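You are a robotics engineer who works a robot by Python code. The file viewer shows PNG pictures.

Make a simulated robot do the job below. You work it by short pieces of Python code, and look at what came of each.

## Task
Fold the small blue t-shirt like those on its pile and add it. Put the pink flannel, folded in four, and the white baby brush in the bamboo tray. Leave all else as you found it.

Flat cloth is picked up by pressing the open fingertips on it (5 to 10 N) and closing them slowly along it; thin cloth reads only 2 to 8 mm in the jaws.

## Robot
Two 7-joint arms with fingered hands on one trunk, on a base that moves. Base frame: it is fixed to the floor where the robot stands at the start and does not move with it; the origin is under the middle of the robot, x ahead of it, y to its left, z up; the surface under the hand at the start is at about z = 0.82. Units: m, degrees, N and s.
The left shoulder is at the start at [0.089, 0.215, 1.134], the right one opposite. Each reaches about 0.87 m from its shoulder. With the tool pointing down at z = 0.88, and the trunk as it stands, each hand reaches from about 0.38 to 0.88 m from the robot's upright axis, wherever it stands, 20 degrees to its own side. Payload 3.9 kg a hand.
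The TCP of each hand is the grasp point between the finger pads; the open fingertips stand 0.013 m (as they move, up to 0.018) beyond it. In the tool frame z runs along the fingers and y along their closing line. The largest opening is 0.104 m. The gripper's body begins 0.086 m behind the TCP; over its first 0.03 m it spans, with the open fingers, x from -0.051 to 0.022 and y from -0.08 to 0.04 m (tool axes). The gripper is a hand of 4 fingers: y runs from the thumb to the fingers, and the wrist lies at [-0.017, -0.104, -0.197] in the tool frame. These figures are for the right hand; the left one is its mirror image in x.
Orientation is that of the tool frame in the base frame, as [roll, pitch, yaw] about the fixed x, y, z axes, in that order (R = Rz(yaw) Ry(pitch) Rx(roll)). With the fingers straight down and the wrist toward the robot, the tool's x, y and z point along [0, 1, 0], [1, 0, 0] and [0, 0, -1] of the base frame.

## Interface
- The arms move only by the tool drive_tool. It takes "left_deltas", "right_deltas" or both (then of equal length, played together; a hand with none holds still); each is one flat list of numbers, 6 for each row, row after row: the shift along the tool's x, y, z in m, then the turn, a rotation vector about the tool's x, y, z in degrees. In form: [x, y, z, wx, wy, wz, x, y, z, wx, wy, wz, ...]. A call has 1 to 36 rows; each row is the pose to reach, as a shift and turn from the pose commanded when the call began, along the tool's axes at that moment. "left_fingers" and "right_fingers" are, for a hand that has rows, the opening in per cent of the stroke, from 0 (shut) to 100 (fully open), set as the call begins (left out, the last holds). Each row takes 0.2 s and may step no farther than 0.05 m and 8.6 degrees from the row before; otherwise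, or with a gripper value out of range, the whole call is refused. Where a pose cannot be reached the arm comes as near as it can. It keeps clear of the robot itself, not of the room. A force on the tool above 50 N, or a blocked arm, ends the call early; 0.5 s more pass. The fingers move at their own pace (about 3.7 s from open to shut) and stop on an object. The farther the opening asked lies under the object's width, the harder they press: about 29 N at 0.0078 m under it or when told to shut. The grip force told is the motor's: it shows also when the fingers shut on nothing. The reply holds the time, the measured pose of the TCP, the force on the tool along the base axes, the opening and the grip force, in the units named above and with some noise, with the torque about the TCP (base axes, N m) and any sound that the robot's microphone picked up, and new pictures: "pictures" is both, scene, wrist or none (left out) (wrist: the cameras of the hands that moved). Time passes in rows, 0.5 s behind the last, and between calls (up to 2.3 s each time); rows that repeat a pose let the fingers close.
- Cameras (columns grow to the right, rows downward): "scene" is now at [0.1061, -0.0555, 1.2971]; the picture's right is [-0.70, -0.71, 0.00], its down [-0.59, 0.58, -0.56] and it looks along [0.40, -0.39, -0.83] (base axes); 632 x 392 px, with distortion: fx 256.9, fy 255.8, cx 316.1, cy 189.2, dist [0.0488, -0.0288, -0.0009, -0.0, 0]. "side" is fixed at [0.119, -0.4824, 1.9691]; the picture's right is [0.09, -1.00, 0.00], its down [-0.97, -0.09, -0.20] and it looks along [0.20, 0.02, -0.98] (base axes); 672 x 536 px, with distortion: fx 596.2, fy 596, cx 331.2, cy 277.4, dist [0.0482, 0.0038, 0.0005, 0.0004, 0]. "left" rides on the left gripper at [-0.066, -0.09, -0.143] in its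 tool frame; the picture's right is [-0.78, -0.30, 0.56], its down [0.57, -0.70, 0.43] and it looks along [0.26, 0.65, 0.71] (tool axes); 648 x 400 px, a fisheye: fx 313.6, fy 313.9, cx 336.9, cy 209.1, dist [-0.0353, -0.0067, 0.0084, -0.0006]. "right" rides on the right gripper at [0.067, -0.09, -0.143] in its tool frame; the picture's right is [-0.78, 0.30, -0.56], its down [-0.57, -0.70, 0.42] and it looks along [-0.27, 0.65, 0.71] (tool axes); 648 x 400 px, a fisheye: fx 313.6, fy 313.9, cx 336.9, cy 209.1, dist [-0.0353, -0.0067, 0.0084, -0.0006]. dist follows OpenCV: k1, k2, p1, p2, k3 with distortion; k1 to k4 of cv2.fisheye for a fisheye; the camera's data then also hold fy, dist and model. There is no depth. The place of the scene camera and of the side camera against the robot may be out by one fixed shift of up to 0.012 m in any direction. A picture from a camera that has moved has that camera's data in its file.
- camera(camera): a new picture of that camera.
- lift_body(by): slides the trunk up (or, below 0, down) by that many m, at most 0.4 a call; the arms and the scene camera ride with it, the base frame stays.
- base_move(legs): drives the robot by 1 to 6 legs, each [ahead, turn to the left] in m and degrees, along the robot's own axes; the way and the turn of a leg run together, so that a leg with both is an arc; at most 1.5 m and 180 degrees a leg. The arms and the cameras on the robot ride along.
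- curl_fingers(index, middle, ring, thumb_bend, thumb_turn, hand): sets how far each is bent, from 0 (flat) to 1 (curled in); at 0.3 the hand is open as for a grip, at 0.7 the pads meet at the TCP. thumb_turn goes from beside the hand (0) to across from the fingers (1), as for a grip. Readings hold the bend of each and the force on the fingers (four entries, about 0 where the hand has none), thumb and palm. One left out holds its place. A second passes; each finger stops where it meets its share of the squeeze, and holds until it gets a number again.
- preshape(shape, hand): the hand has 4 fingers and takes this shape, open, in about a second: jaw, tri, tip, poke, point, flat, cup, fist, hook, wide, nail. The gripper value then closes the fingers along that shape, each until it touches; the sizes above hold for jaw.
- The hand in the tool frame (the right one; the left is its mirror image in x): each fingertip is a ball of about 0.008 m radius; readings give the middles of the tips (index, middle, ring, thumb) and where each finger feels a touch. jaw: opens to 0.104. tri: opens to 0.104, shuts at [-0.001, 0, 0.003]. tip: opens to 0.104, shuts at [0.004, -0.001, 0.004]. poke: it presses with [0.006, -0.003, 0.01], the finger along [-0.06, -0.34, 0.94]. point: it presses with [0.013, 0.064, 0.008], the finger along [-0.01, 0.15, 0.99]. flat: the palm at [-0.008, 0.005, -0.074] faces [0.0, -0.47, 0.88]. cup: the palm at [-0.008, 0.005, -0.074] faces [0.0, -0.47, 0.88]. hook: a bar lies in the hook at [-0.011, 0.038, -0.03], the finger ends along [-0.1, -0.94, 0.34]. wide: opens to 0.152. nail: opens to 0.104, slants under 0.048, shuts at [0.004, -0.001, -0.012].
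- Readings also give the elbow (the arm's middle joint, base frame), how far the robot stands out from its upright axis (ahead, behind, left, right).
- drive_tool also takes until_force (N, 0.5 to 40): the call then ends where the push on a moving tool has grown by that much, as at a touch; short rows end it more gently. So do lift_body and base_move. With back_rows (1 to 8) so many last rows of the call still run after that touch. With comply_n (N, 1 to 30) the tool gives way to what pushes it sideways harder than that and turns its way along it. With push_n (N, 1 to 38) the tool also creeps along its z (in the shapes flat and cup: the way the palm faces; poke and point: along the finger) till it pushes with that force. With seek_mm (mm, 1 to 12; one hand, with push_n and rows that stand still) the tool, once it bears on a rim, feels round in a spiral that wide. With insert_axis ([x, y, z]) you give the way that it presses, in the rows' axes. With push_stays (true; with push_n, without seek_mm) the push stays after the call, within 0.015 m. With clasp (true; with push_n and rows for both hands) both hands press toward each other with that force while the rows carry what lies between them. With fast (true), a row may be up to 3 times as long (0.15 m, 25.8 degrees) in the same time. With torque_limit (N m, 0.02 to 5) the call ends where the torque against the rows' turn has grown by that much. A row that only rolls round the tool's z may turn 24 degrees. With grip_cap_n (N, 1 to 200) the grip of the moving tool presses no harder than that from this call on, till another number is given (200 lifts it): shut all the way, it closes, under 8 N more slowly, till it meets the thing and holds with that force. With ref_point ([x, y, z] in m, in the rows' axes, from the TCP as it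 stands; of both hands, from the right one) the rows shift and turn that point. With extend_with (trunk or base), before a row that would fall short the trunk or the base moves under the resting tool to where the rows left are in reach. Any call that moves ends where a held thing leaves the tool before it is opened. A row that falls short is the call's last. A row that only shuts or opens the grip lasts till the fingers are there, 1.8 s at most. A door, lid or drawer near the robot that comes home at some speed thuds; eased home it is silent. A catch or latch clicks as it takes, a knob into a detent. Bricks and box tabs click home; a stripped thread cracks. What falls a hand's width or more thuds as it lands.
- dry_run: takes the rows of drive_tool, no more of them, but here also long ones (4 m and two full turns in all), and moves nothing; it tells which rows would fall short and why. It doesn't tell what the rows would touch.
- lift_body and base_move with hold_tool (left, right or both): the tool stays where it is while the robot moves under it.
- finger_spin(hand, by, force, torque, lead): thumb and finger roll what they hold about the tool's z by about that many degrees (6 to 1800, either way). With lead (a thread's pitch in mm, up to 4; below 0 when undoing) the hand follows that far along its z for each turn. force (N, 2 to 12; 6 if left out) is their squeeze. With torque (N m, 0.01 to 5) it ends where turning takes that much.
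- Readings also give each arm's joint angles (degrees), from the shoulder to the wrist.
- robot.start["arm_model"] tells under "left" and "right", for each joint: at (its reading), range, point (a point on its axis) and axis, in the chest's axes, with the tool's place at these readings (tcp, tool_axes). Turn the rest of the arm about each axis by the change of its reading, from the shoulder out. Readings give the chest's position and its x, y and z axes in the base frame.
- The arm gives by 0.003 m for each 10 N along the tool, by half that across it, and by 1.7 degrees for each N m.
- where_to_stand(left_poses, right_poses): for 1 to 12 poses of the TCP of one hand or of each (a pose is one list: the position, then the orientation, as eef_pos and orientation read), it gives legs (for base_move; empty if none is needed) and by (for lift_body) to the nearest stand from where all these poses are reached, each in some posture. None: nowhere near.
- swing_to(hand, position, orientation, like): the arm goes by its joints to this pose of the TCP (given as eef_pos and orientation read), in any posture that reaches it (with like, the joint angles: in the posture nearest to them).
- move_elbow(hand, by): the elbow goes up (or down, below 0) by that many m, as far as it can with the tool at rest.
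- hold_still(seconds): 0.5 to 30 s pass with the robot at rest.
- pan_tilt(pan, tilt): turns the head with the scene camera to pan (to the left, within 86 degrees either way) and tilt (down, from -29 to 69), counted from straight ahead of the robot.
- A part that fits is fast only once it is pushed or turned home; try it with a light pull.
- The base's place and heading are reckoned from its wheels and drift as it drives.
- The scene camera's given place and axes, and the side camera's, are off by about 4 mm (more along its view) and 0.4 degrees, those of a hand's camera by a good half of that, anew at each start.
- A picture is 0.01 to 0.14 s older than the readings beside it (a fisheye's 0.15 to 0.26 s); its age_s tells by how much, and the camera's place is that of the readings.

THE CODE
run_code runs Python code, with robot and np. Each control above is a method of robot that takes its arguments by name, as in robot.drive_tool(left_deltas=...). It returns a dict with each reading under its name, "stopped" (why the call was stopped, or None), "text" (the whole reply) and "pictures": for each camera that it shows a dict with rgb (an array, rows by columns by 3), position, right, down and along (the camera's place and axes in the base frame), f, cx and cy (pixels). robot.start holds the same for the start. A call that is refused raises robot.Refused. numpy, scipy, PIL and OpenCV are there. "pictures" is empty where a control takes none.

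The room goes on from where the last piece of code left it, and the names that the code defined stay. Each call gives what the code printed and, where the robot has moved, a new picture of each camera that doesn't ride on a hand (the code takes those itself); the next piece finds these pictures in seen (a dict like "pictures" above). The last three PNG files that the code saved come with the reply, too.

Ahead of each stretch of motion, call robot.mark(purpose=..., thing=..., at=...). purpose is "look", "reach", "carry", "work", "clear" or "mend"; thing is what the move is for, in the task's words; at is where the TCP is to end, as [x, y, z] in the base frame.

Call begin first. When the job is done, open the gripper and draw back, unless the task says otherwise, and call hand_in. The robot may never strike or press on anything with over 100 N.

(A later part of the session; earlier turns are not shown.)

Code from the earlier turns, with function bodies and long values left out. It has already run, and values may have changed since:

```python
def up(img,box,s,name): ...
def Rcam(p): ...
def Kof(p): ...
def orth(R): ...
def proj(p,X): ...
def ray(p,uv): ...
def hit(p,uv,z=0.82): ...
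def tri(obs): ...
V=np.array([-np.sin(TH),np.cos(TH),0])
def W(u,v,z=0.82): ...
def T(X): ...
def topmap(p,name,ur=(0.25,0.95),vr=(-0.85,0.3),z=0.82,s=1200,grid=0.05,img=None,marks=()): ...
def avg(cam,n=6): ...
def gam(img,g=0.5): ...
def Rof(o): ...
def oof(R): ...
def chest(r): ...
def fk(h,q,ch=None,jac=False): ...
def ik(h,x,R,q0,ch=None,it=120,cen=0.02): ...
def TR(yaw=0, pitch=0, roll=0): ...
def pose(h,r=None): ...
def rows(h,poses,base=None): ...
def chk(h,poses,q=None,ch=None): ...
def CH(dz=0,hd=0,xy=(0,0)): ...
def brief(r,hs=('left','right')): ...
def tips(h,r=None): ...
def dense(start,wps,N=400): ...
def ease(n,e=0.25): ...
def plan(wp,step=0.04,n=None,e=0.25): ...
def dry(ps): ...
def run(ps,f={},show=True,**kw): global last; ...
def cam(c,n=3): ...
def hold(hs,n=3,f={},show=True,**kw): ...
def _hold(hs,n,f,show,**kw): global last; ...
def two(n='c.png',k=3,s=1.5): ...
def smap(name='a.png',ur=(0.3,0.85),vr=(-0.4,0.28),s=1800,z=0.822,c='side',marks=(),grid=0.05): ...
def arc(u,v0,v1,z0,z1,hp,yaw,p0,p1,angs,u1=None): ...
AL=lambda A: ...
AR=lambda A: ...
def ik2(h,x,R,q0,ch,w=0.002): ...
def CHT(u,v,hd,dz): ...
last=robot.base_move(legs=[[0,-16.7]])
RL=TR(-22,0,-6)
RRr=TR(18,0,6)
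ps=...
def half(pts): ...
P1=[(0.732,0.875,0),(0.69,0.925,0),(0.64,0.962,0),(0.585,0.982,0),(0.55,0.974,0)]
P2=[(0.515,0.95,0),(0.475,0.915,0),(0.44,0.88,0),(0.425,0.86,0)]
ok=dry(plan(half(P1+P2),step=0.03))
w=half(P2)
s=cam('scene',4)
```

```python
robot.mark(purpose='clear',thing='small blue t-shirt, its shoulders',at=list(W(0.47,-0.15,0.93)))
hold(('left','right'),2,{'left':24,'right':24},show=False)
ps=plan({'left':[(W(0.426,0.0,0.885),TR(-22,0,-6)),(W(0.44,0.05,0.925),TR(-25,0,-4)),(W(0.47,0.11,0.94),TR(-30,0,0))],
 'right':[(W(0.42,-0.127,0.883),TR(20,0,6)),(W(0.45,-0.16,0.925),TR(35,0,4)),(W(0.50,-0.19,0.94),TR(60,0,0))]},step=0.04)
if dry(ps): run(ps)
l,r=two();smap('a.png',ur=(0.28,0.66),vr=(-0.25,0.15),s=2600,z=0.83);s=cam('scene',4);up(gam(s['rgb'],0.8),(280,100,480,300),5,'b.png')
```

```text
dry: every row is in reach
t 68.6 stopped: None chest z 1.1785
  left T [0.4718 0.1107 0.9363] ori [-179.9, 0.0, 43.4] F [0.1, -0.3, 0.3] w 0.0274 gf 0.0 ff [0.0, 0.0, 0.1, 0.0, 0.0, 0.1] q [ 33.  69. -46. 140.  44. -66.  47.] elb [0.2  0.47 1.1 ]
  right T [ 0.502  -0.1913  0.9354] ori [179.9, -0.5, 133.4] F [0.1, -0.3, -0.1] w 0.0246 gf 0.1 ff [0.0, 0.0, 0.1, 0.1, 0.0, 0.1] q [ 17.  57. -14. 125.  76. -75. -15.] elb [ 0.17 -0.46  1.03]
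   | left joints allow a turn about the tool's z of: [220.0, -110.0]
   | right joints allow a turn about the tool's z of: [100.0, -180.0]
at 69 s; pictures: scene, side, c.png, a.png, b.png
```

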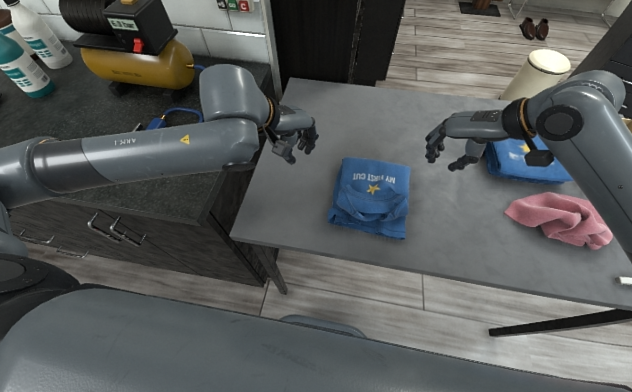

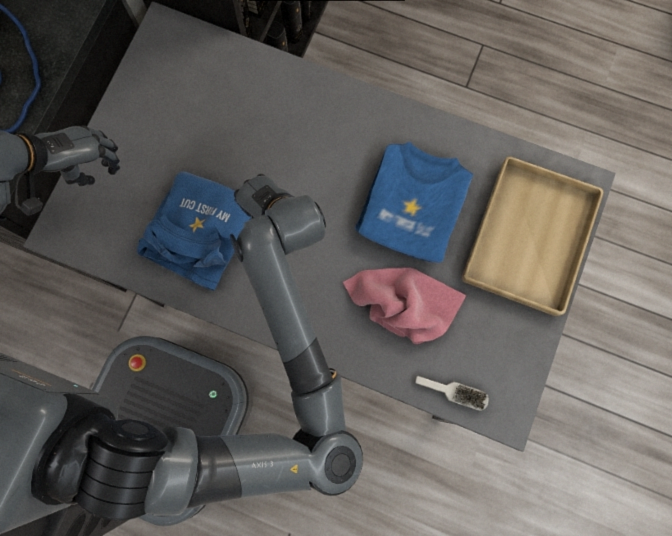

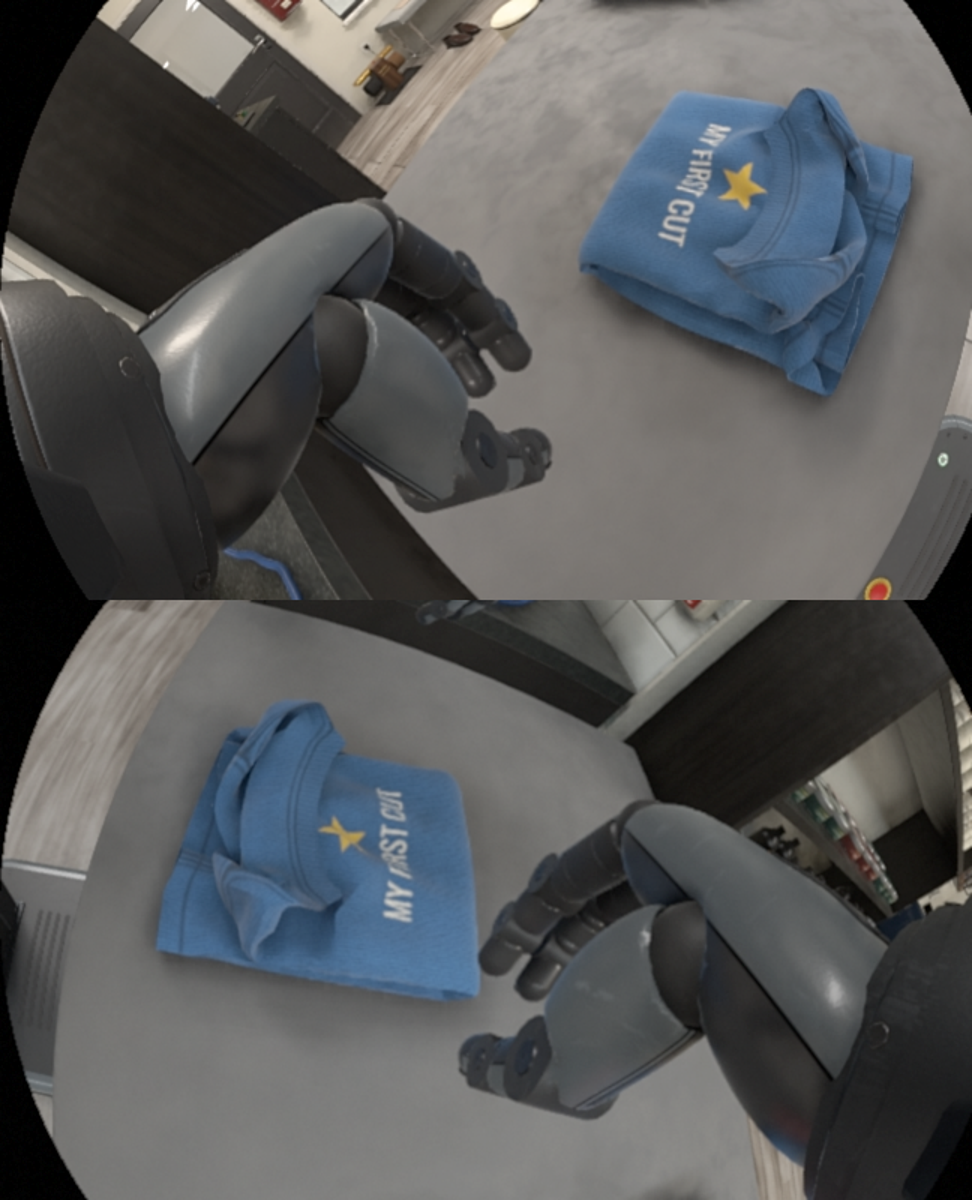

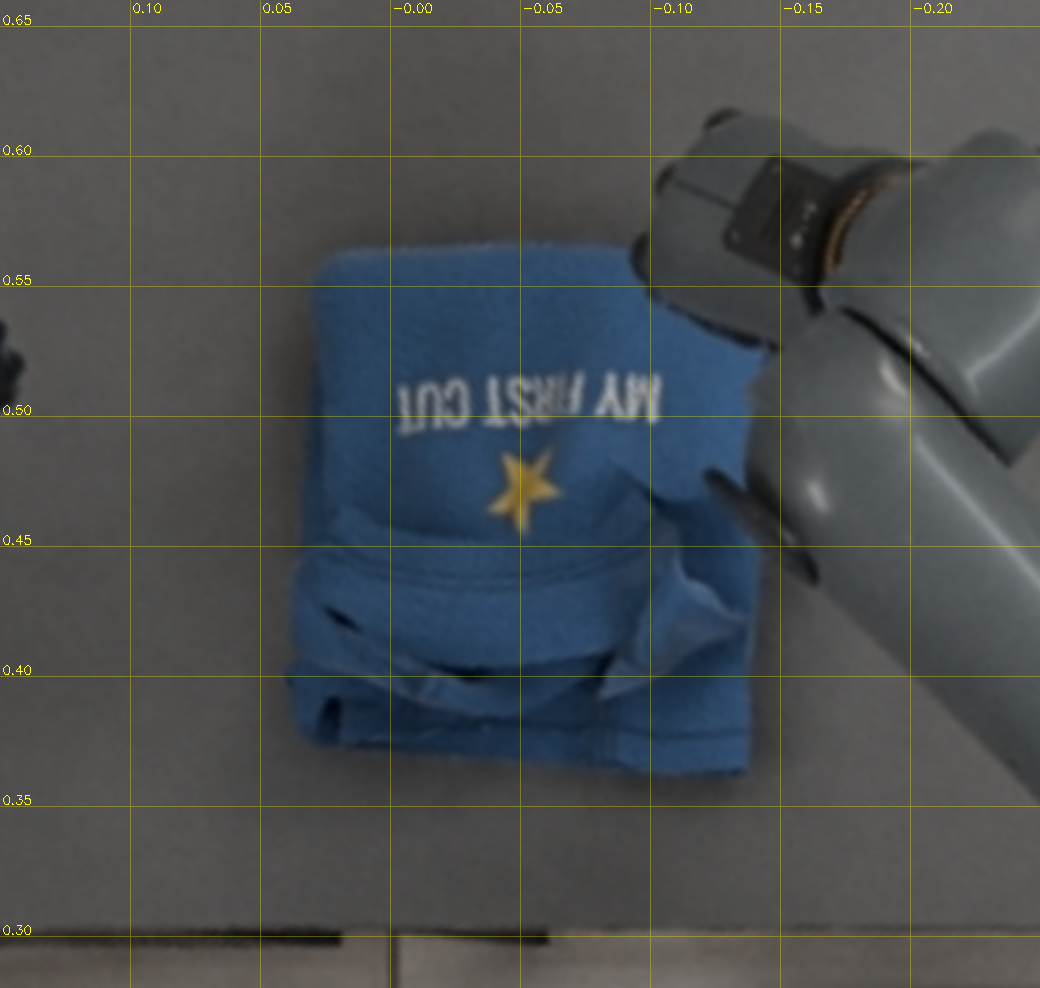

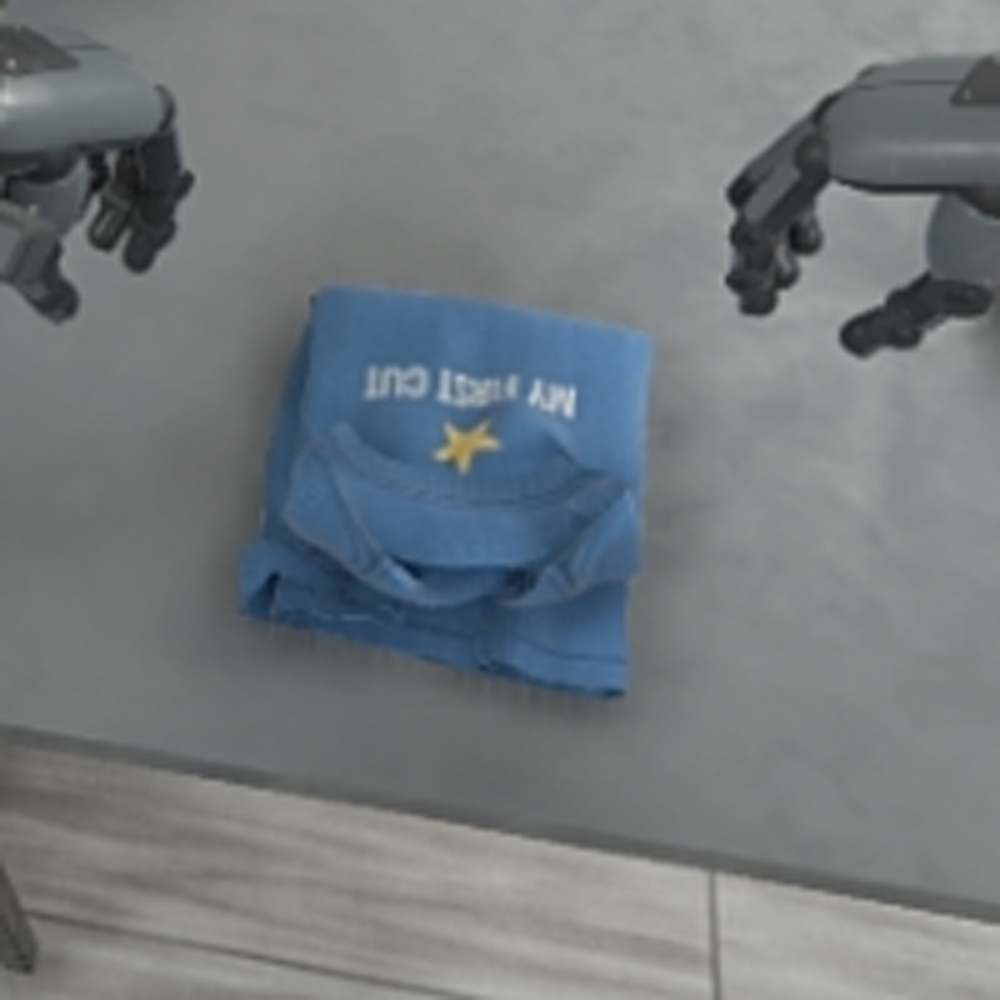

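```python
topmap(r,'a.png',ur=(0.34,0.62),vr=(-0.2,0.08),z=0.835,s=3200,grid=0.02)
app=[(W(0.54,-0.12,0.935),TR(120)),(W(0.535,-0.066,0.89),TR(179)),(W(0.535,-0.066,0.838),TR(179))]
ps=plan({'right':app},step=0.045);print(len(ps['right']));dry(ps)
car=[(W(0.51,-0.066,0.89),TR(179)),(W(0.45,-0.066,0.98),TR(179)),(W(0.42,-0.066,1.06),TR(179,-10)),(W(0.5,-0.13,1.11),TR(120)),(W(0.65,-0.3,1.12),TR(55)),(W(0.76,-0.44,1.11),TR(2,10)),(W(0.59,-0.44,0.88),TR(2))]
dry({'right':app+car})
q=last['right_joint angles']
for x,R in app+car:
    q,e,a,P=ik2('right',x,R,q,chest(last));print(T(x).round(2),q.round(0),round(e,3),round(a,1),T(P[3]).round(2))
```

```text
21
dry: every row is in reach
dry: every row is in reach
[ 0.54 -0.12  0.94] [  45.   37.  -26.   92.   93. -104.  -68.] 0.0 0.0 [ 0.3  -0.35  1.04]
[ 0.54 -0.07  0.89] [  70.   28.  -62.   70.  105. -112. -120.] 0.0 0.0 [ 0.37 -0.27  1.12]
[ 0.54 -0.07  0.84] [  68.   25.  -65.   65.  101. -108. -125.] 0.0 0.0 [ 0.36 -0.26  1.1 ]
[ 0.51 -0.07  0.89] [  68.   32.  -62.   79.  107. -110. -116.] 0.0 0.0 [ 0.36 -0.29  1.12]
[ 0.45 -0.07  0.98] [  70.   42.  -56.   99.  119. -112. -100.] 0.0 0.0 [ 0.35 -0.34  1.15]
[ 0.42 -0.07  1.06] [  76.   49.  -49.  113.  124. -111.  -90.] 0.0 0.0 [ 0.34 -0.36  1.19]
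[ 0.5  -0.13  1.11] [ 73.  64. -44. 100. 130. -95. -60.] 0.0 0.0 [ 0.3  -0.42  1.21]
[ 0.65 -0.3   1.12] [ 73.  74. -49.  80. 112. -76. -31.] 0.0 0.0 [ 0.27 -0.45  1.23]
[ 0.76 -0.44  1.11] [ 72.  71. -56.  66.  81. -54.  11.] 0.0 0.0 [ 0.28 -0.44  1.22]
[ 0.59 -0.44  0.88] [ 43.  93. -66. 104.  66. -31.  37.] 0.0 0.0 [ 0.16 -0.5   1.2 ]
at 69 s; pictures: scene, side, a.png
```

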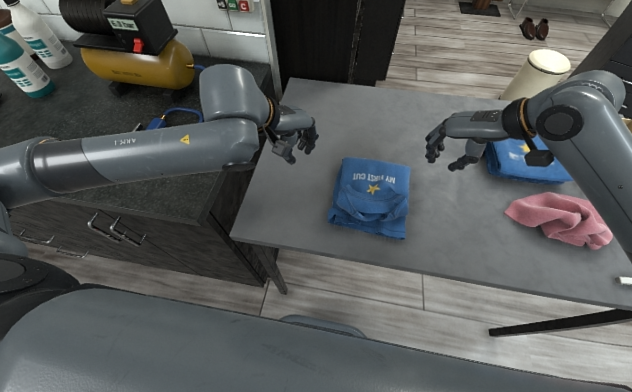

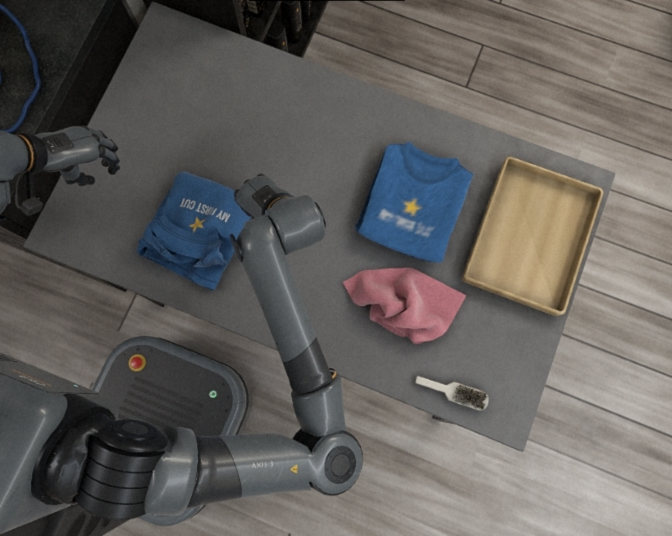

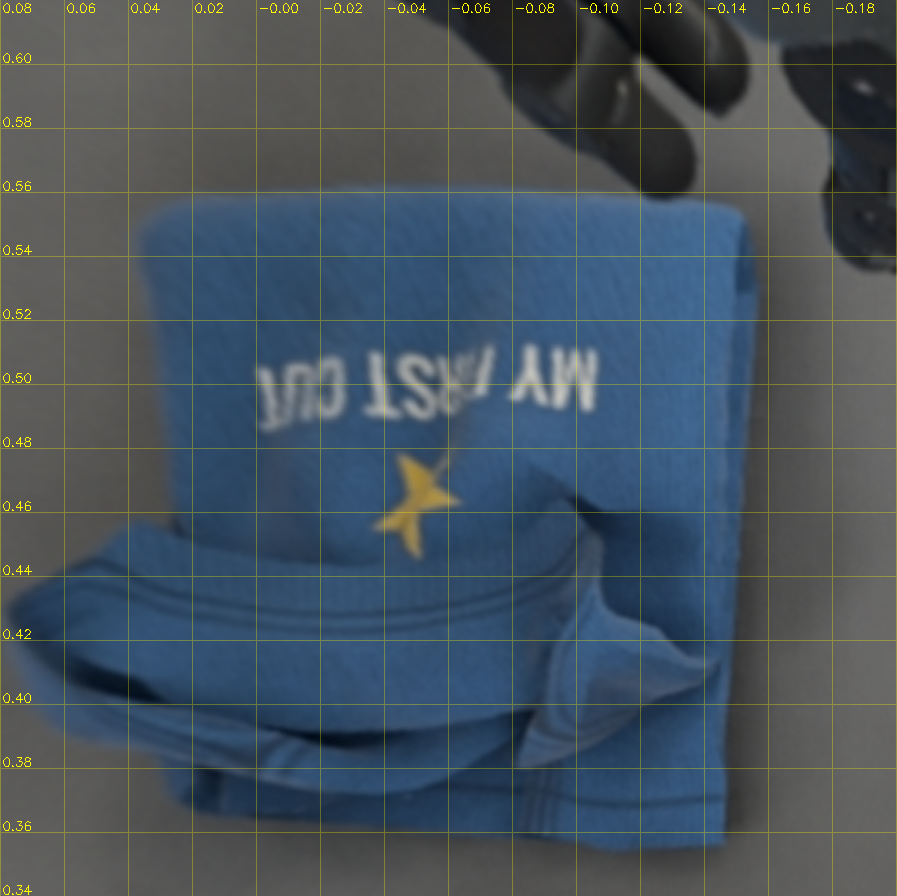

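```python
robot.mark(purpose='reach',thing='small blue t-shirt, its fold',at=list(W(0.530,-0.064,0.84)))
app=[(W(0.54,-0.12,0.94),TR(120)),(W(0.531,-0.065,0.895),TR(179)),(W(0.530,-0.064,0.85),TR(179))]
ps=plan({'right':app},step=0.045)
if dry(ps):
    run(ps,{'right':50})
    print(tips('right'))
    l,r=two();s=cam('scene',4);up(gam(s['rgb'],0.8),(280,100,480,300),5,'b.png')
```

```text
dry: every row is in reach
t 73.1 stopped: None chest z 1.1787
  right T [ 0.5309 -0.0655  0.8442] ori [179.4, 0.1, -107.9] F [-0.1, 0.0, 0.7] w 0.0513 gf 0.0 ff [0.0, 0.0, 0.0, 0.0, 0.0, 0.0] q [  73.   28.  -74.   66.  110. -104. -125.] elb [ 0.37 -0.26  1.13]
   | right joints allow a turn about the tool's z of: [260.0, -60.0]
[[ 0.4969 -0.0748  0.8408]
 [ 0.4976 -0.0538  0.8398]
 [ 0.4972 -0.0329  0.8449]
 [ 0.5657 -0.0657  0.8405]]
at 73 s; pictures: scene, side, c.png, b.png
```

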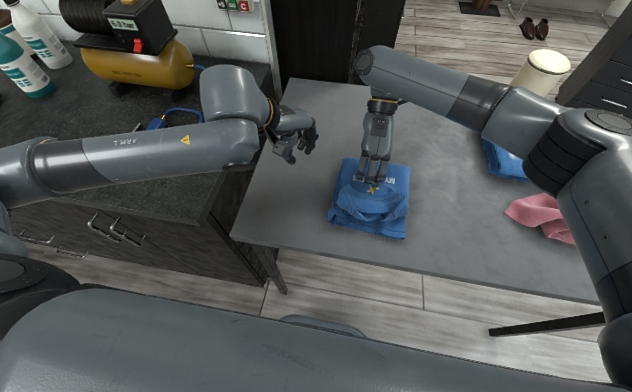

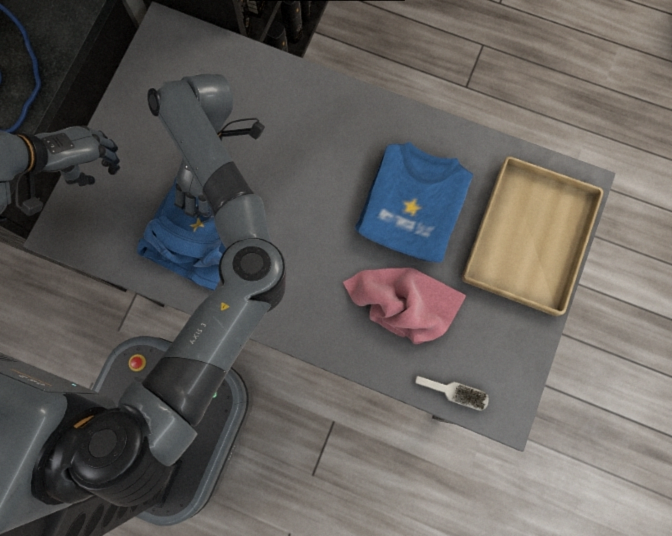

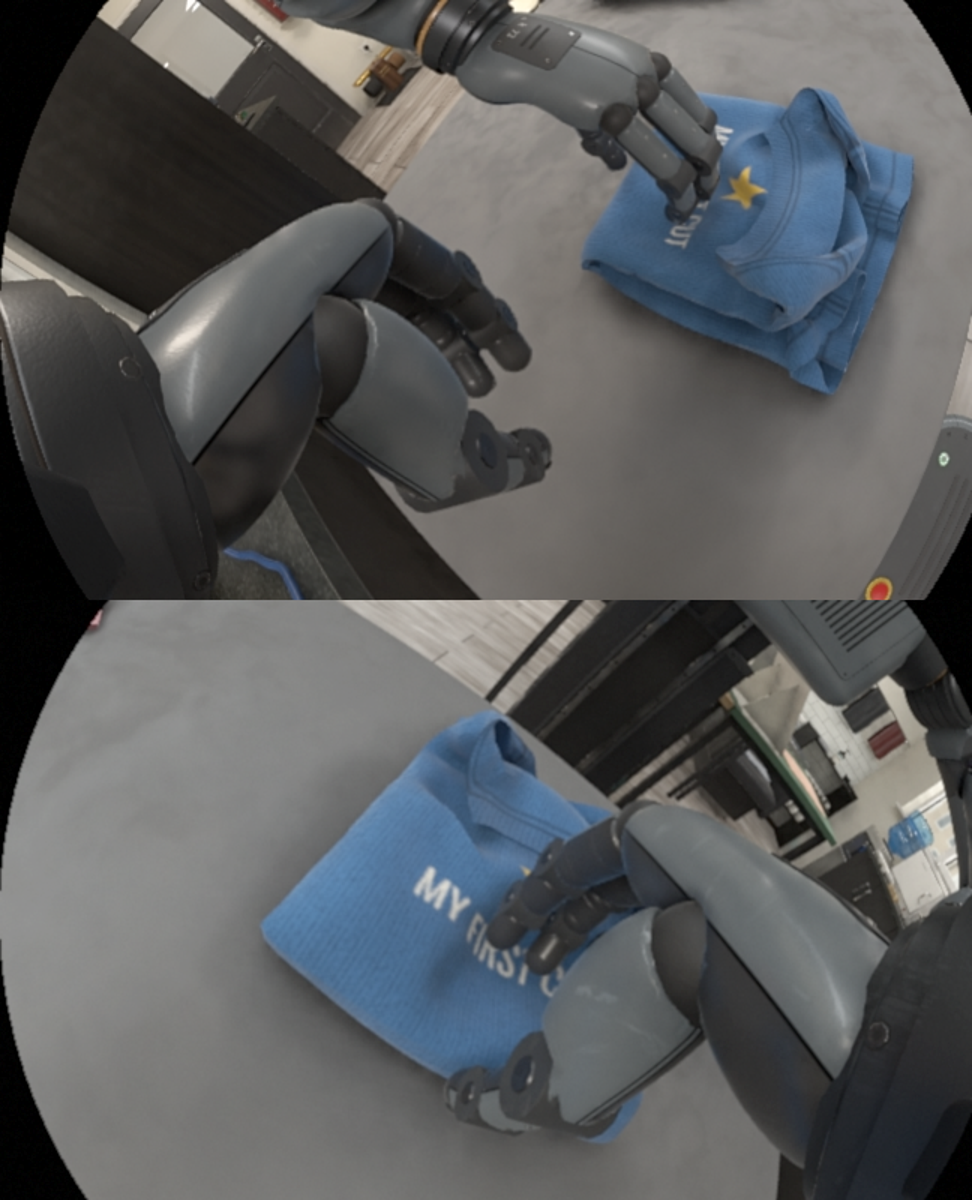

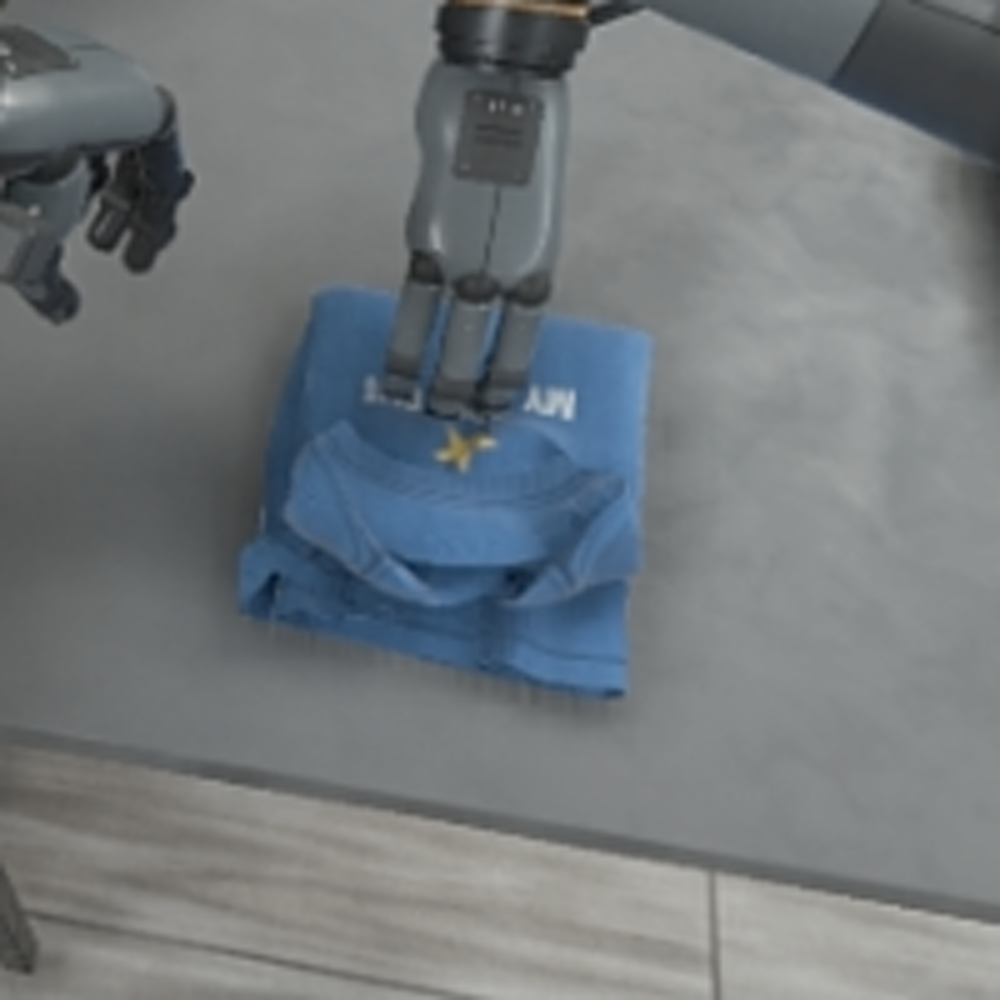

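```python
class NoCmd(dict):
    def __setitem__(s,k,v): pass
cmd=NoCmd()
hold(('right',),8,push_n=7)
robot.mark(purpose='work',thing='small blue t-shirt, pinch its fold',at=list(pose('right')[0]))
hold(('right',),9,{'right':0},push_n=7)
print(last['right_fingertips'])
l,r=two();up(gam(l['rgb'],0.8),(360,20,630,280),4,'a.png');up(gam(r['rgb'],0.8),(150,60,450,400),3.4,'b.png')
```

```text
t 74.9 stopped: None chest z 1.1788
  right T [ 0.5309 -0.0651  0.8389] ori [179.3, 0.2, -108.0] F [-0.1, 0.1, 6.9] w 0.0522 gf 0.0 ff [0.1, 0.0, 0.1, 0.1, 0.0, 0.0] q [  73.   27.  -74.   65.  110. -104. -126.] elb [ 0.37 -0.26  1.12]
   | left_mean force: [0.06, 0.02, 0.1]
   | right_mean force: [-0.01, 0.22, 3.91]
   | right joints allow a turn about the tool's z of: [260.0, -60.0]
t 79.5 stopped: None chest z 1.1788
  right T [ 0.5308 -0.065   0.839 ] ori [179.5, 0.1, -107.9] F [-0.4, 0.0, 7.2] w 0.0 gf 28.9 ff [0.0, 0.1, 0.0, 0.0, 0.0, 0.0] q [  73.   27.  -74.   65.  110. -104. -126.] elb [ 0.37 -0.26  1.12]
   | left_mean force: [0.06, -0.01, 0.08]
   | right_mean force: [-0.75, 0.01, 7.03]
   | right joints allow a turn about the tool's z of: [260.0, -60.0]
[[0.0072, 0.0059, 0.0059], [-0.0108, 0.0057, 0.0046], [-0.0281, 0.0013, 0.0003], [-0.001, -0.0078, 0.0034]]
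at 81 s; pictures: scene, side, c.png, a.png, b.png
```

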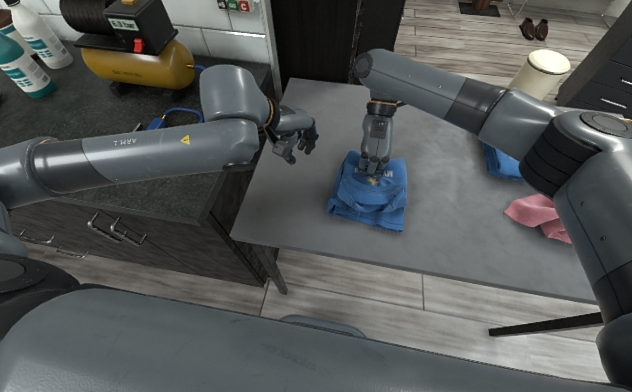

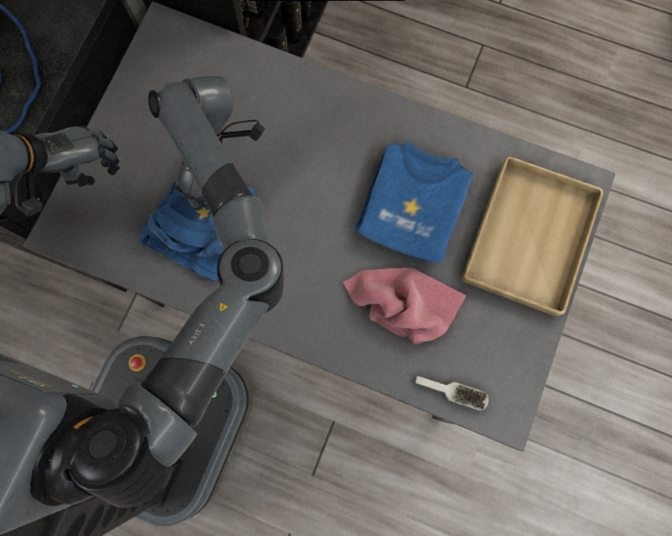

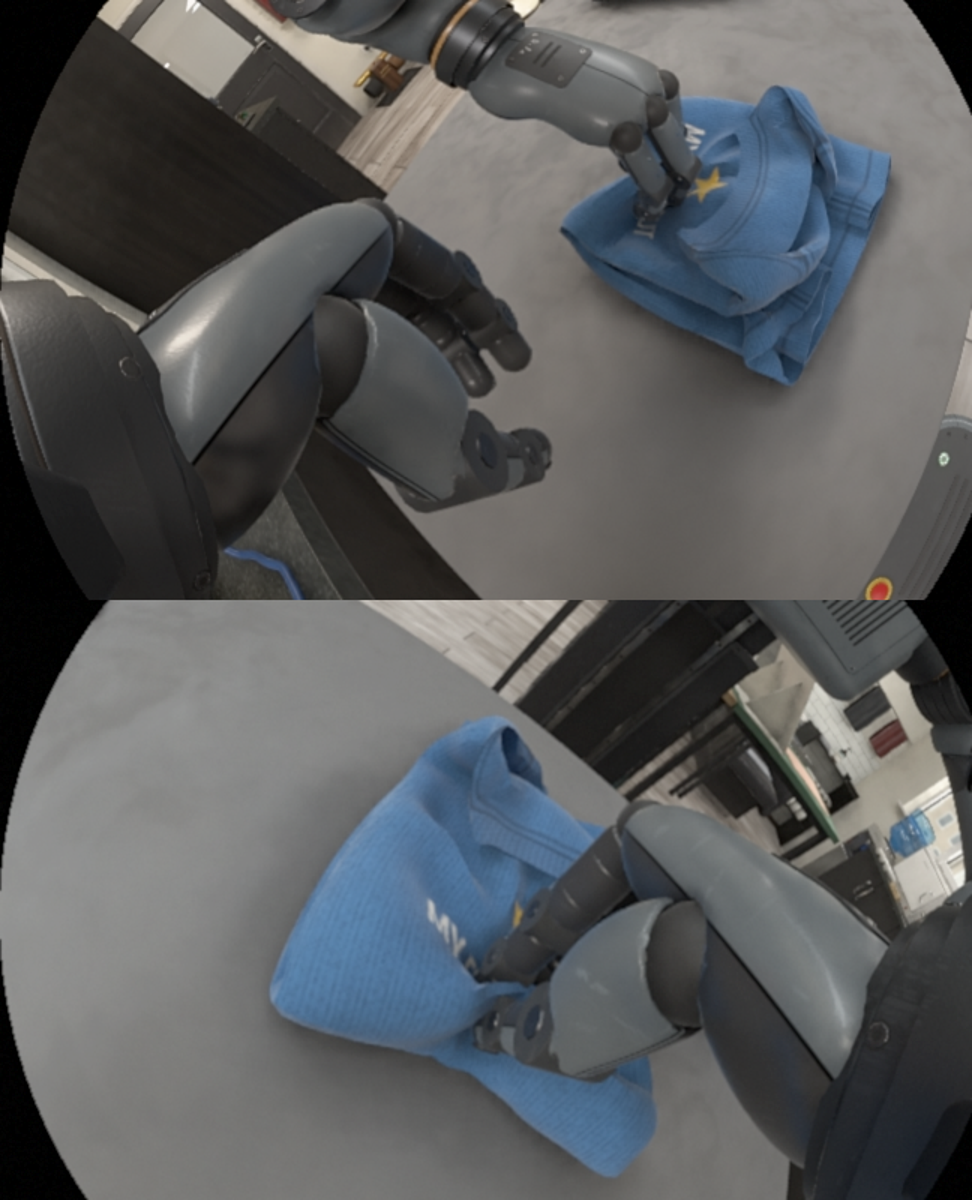

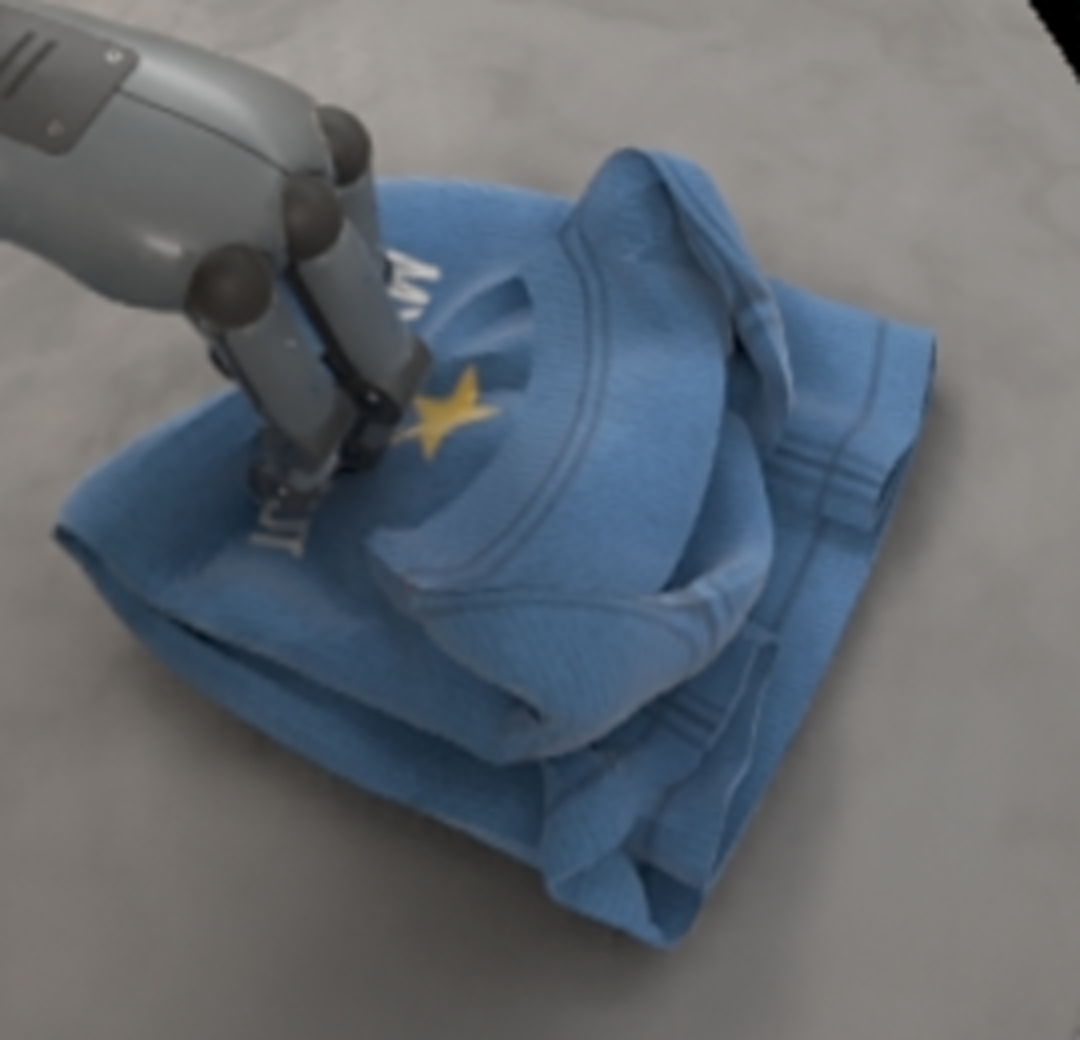

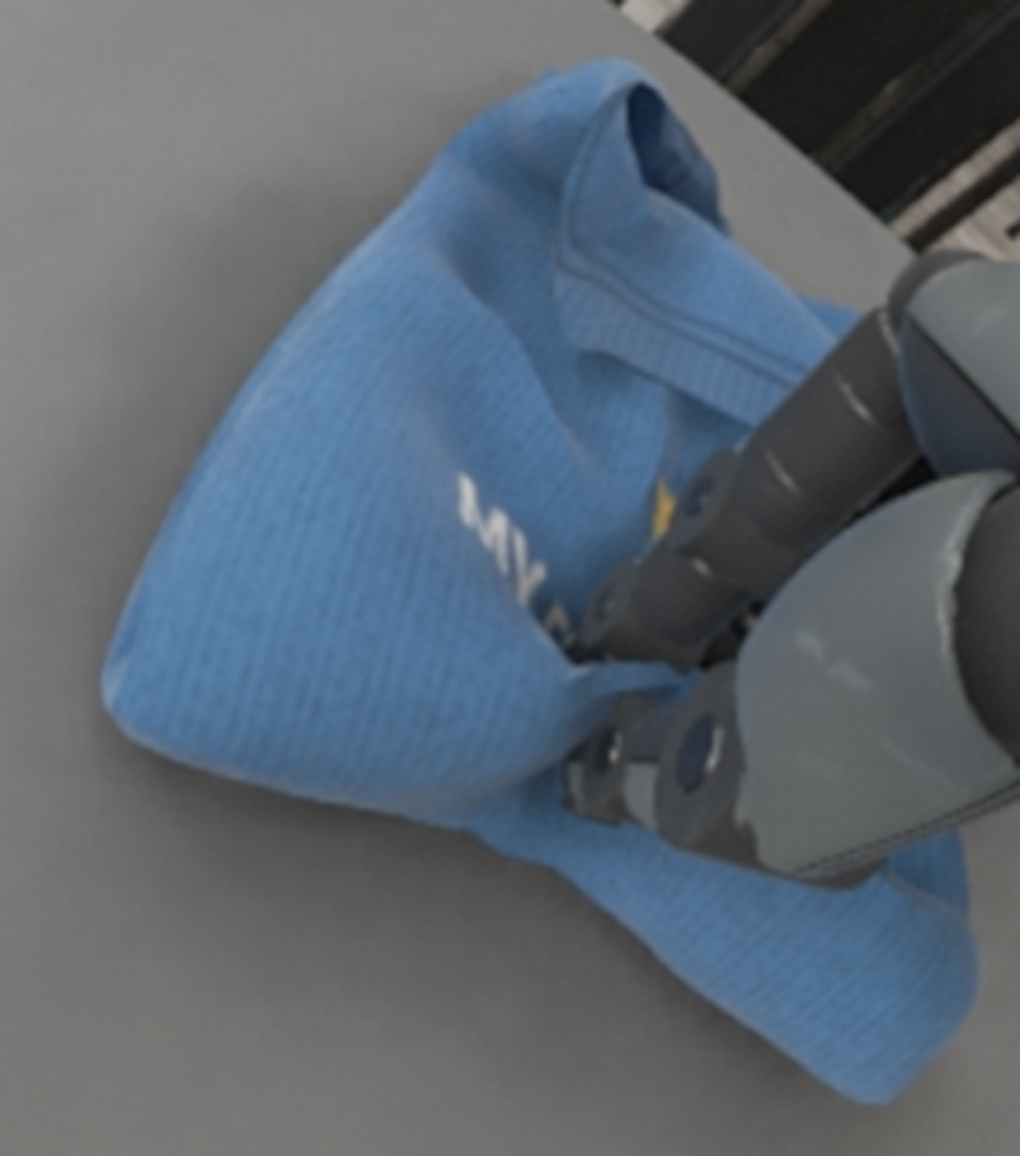

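```python
robot.mark(purpose='carry',thing='small blue t-shirt, to its pile',at=list(W(0.59,-0.44,0.88)))
ps=plan({'right':[(W(0.525,-0.065,0.875),TR(179)),(W(0.505,-0.065,0.92),TR(179))]},step=0.02)
if dry(ps): run(ps)
l,r=two();up(gam(l['rgb'],0.8),(360,0,648,280),4,'a.png');up(gam(r['rgb'],0.8),(150,60,450,400),3.4,'b.png')
```

```text
dry: every row is in reach
t 82.2 stopped: None chest z 1.1785
  right T [ 0.5053 -0.0648  0.918 ] ori [-179.9, 0.2, -107.5] F [0.0, 0.0, -0.7] w 0.0 gf 28.5 ff [0.1, 0.0, 0.0, 0.0, 0.0, 0.0] q [  79.   37.  -73.   82.  119. -104. -117.] elb [ 0.37 -0.3   1.17]
   | right joints allow a turn about the tool's z of: [260.0, -70.0]
at 83 s; pictures: scene, side, c.png, a.png, b.png
```

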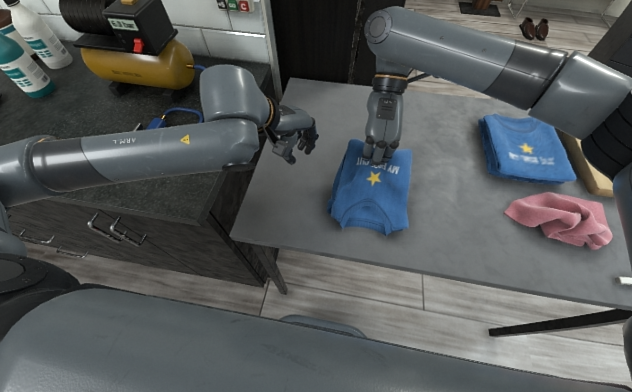

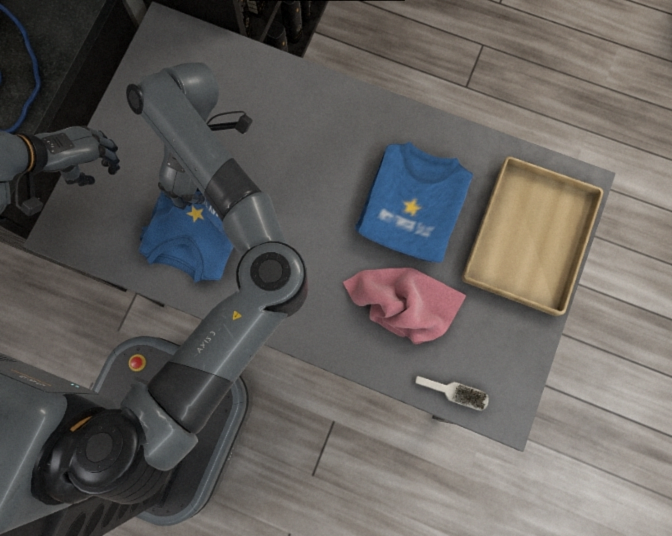

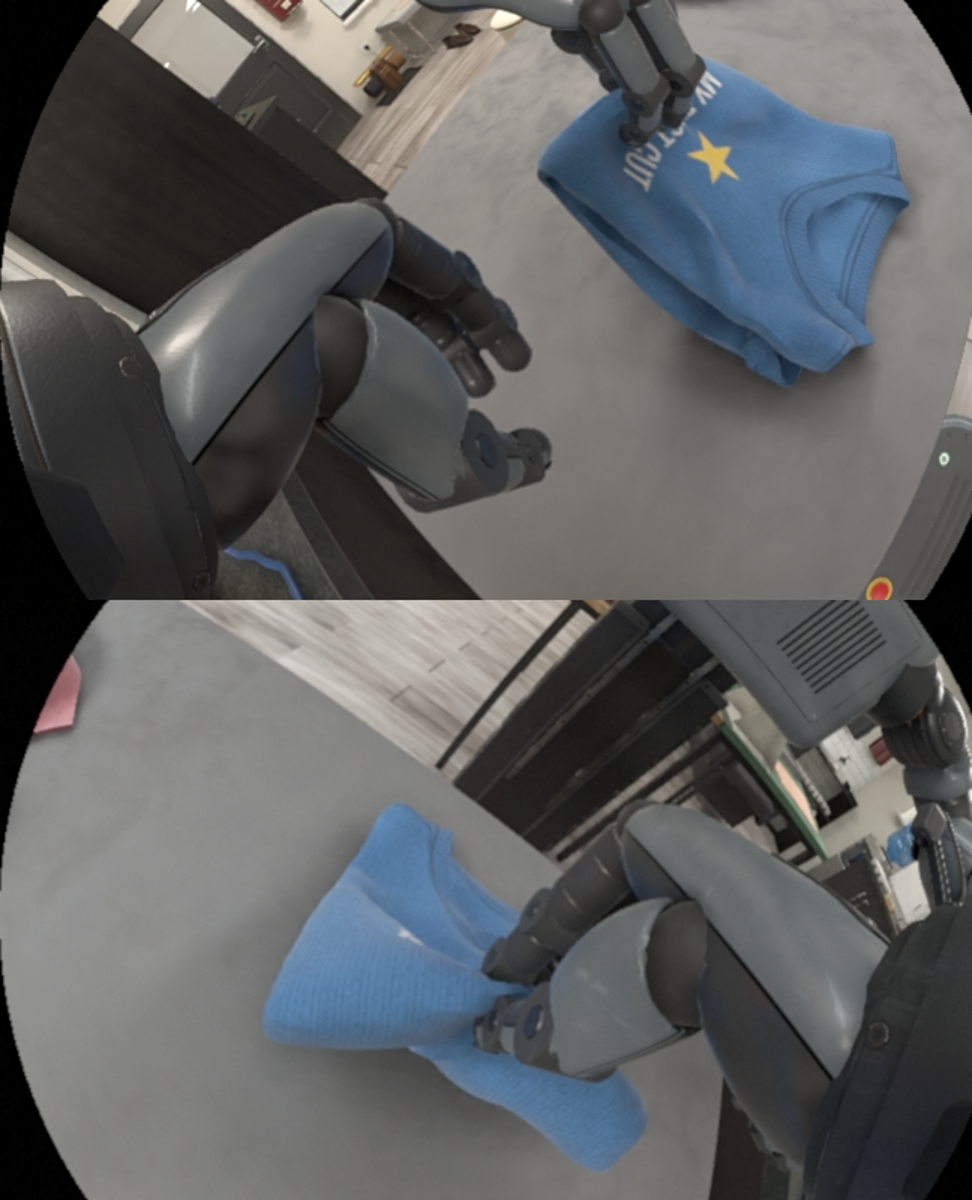

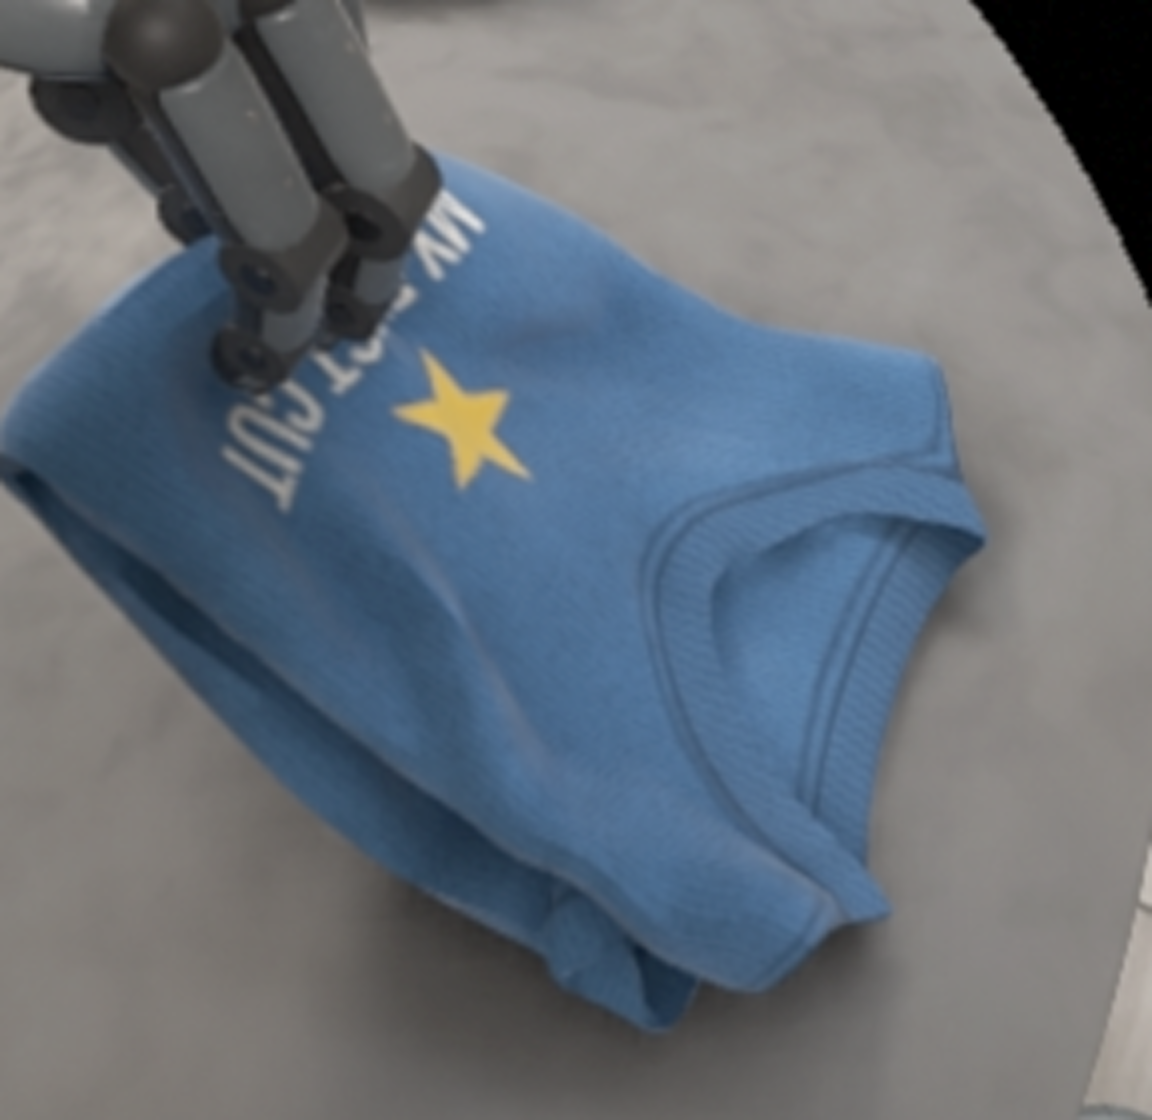

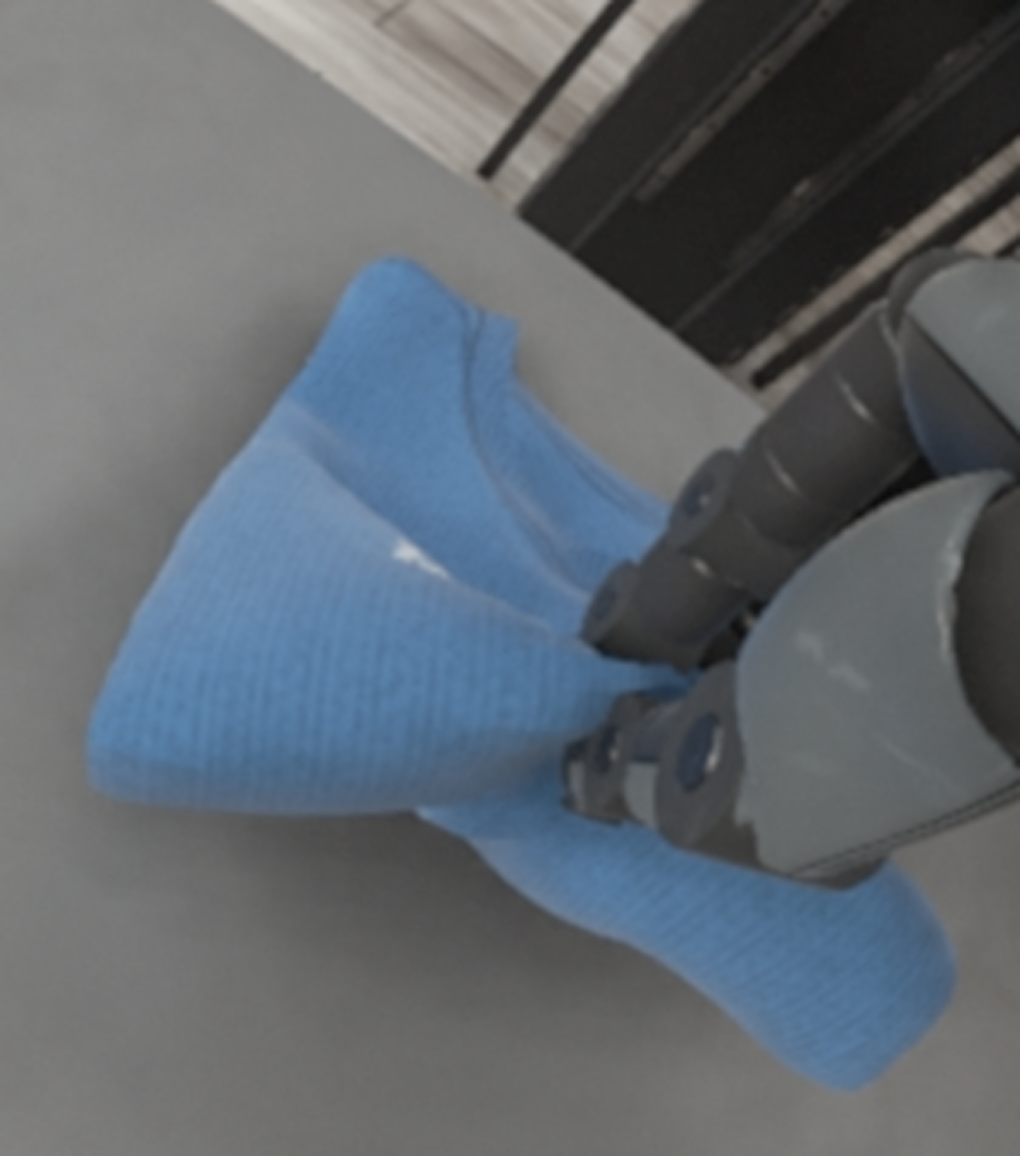

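```python
ps=plan({'right':[(W(0.465,-0.065,0.975),TR(179)),(W(0.435,-0.068,1.03),TR(178,-4)),(W(0.435,-0.075,1.068),TR(172,-6)),(W(0.47,-0.10,1.09),TR(150,-3))]},step=0.022)
if dry(ps): run(ps)
l,r=two();s=cam('scene',4);up(gam(s['rgb'],0.8),(300,20,520,260),4.5,'b.png')
```

```text
dry: every row is in reach
t 86.4 stopped: None chest z 1.1778
  right T [ 0.4698 -0.1004  1.0888] ori [-176.8, -0.2, -136.8] F [0.0, -0.4, -0.1] w 0.0 gf 29.3 ff [0.0, 0.1, 0.0, 0.0, 0.0, 0.0] q [ 88.  60. -63. 100. 137. -99. -84.] elb [ 0.32 -0.39  1.25]
   | right joints allow a turn about the tool's z of: [110.0, -100.0]
at 89 s; pictures: scene, side, c.png, b.png
```

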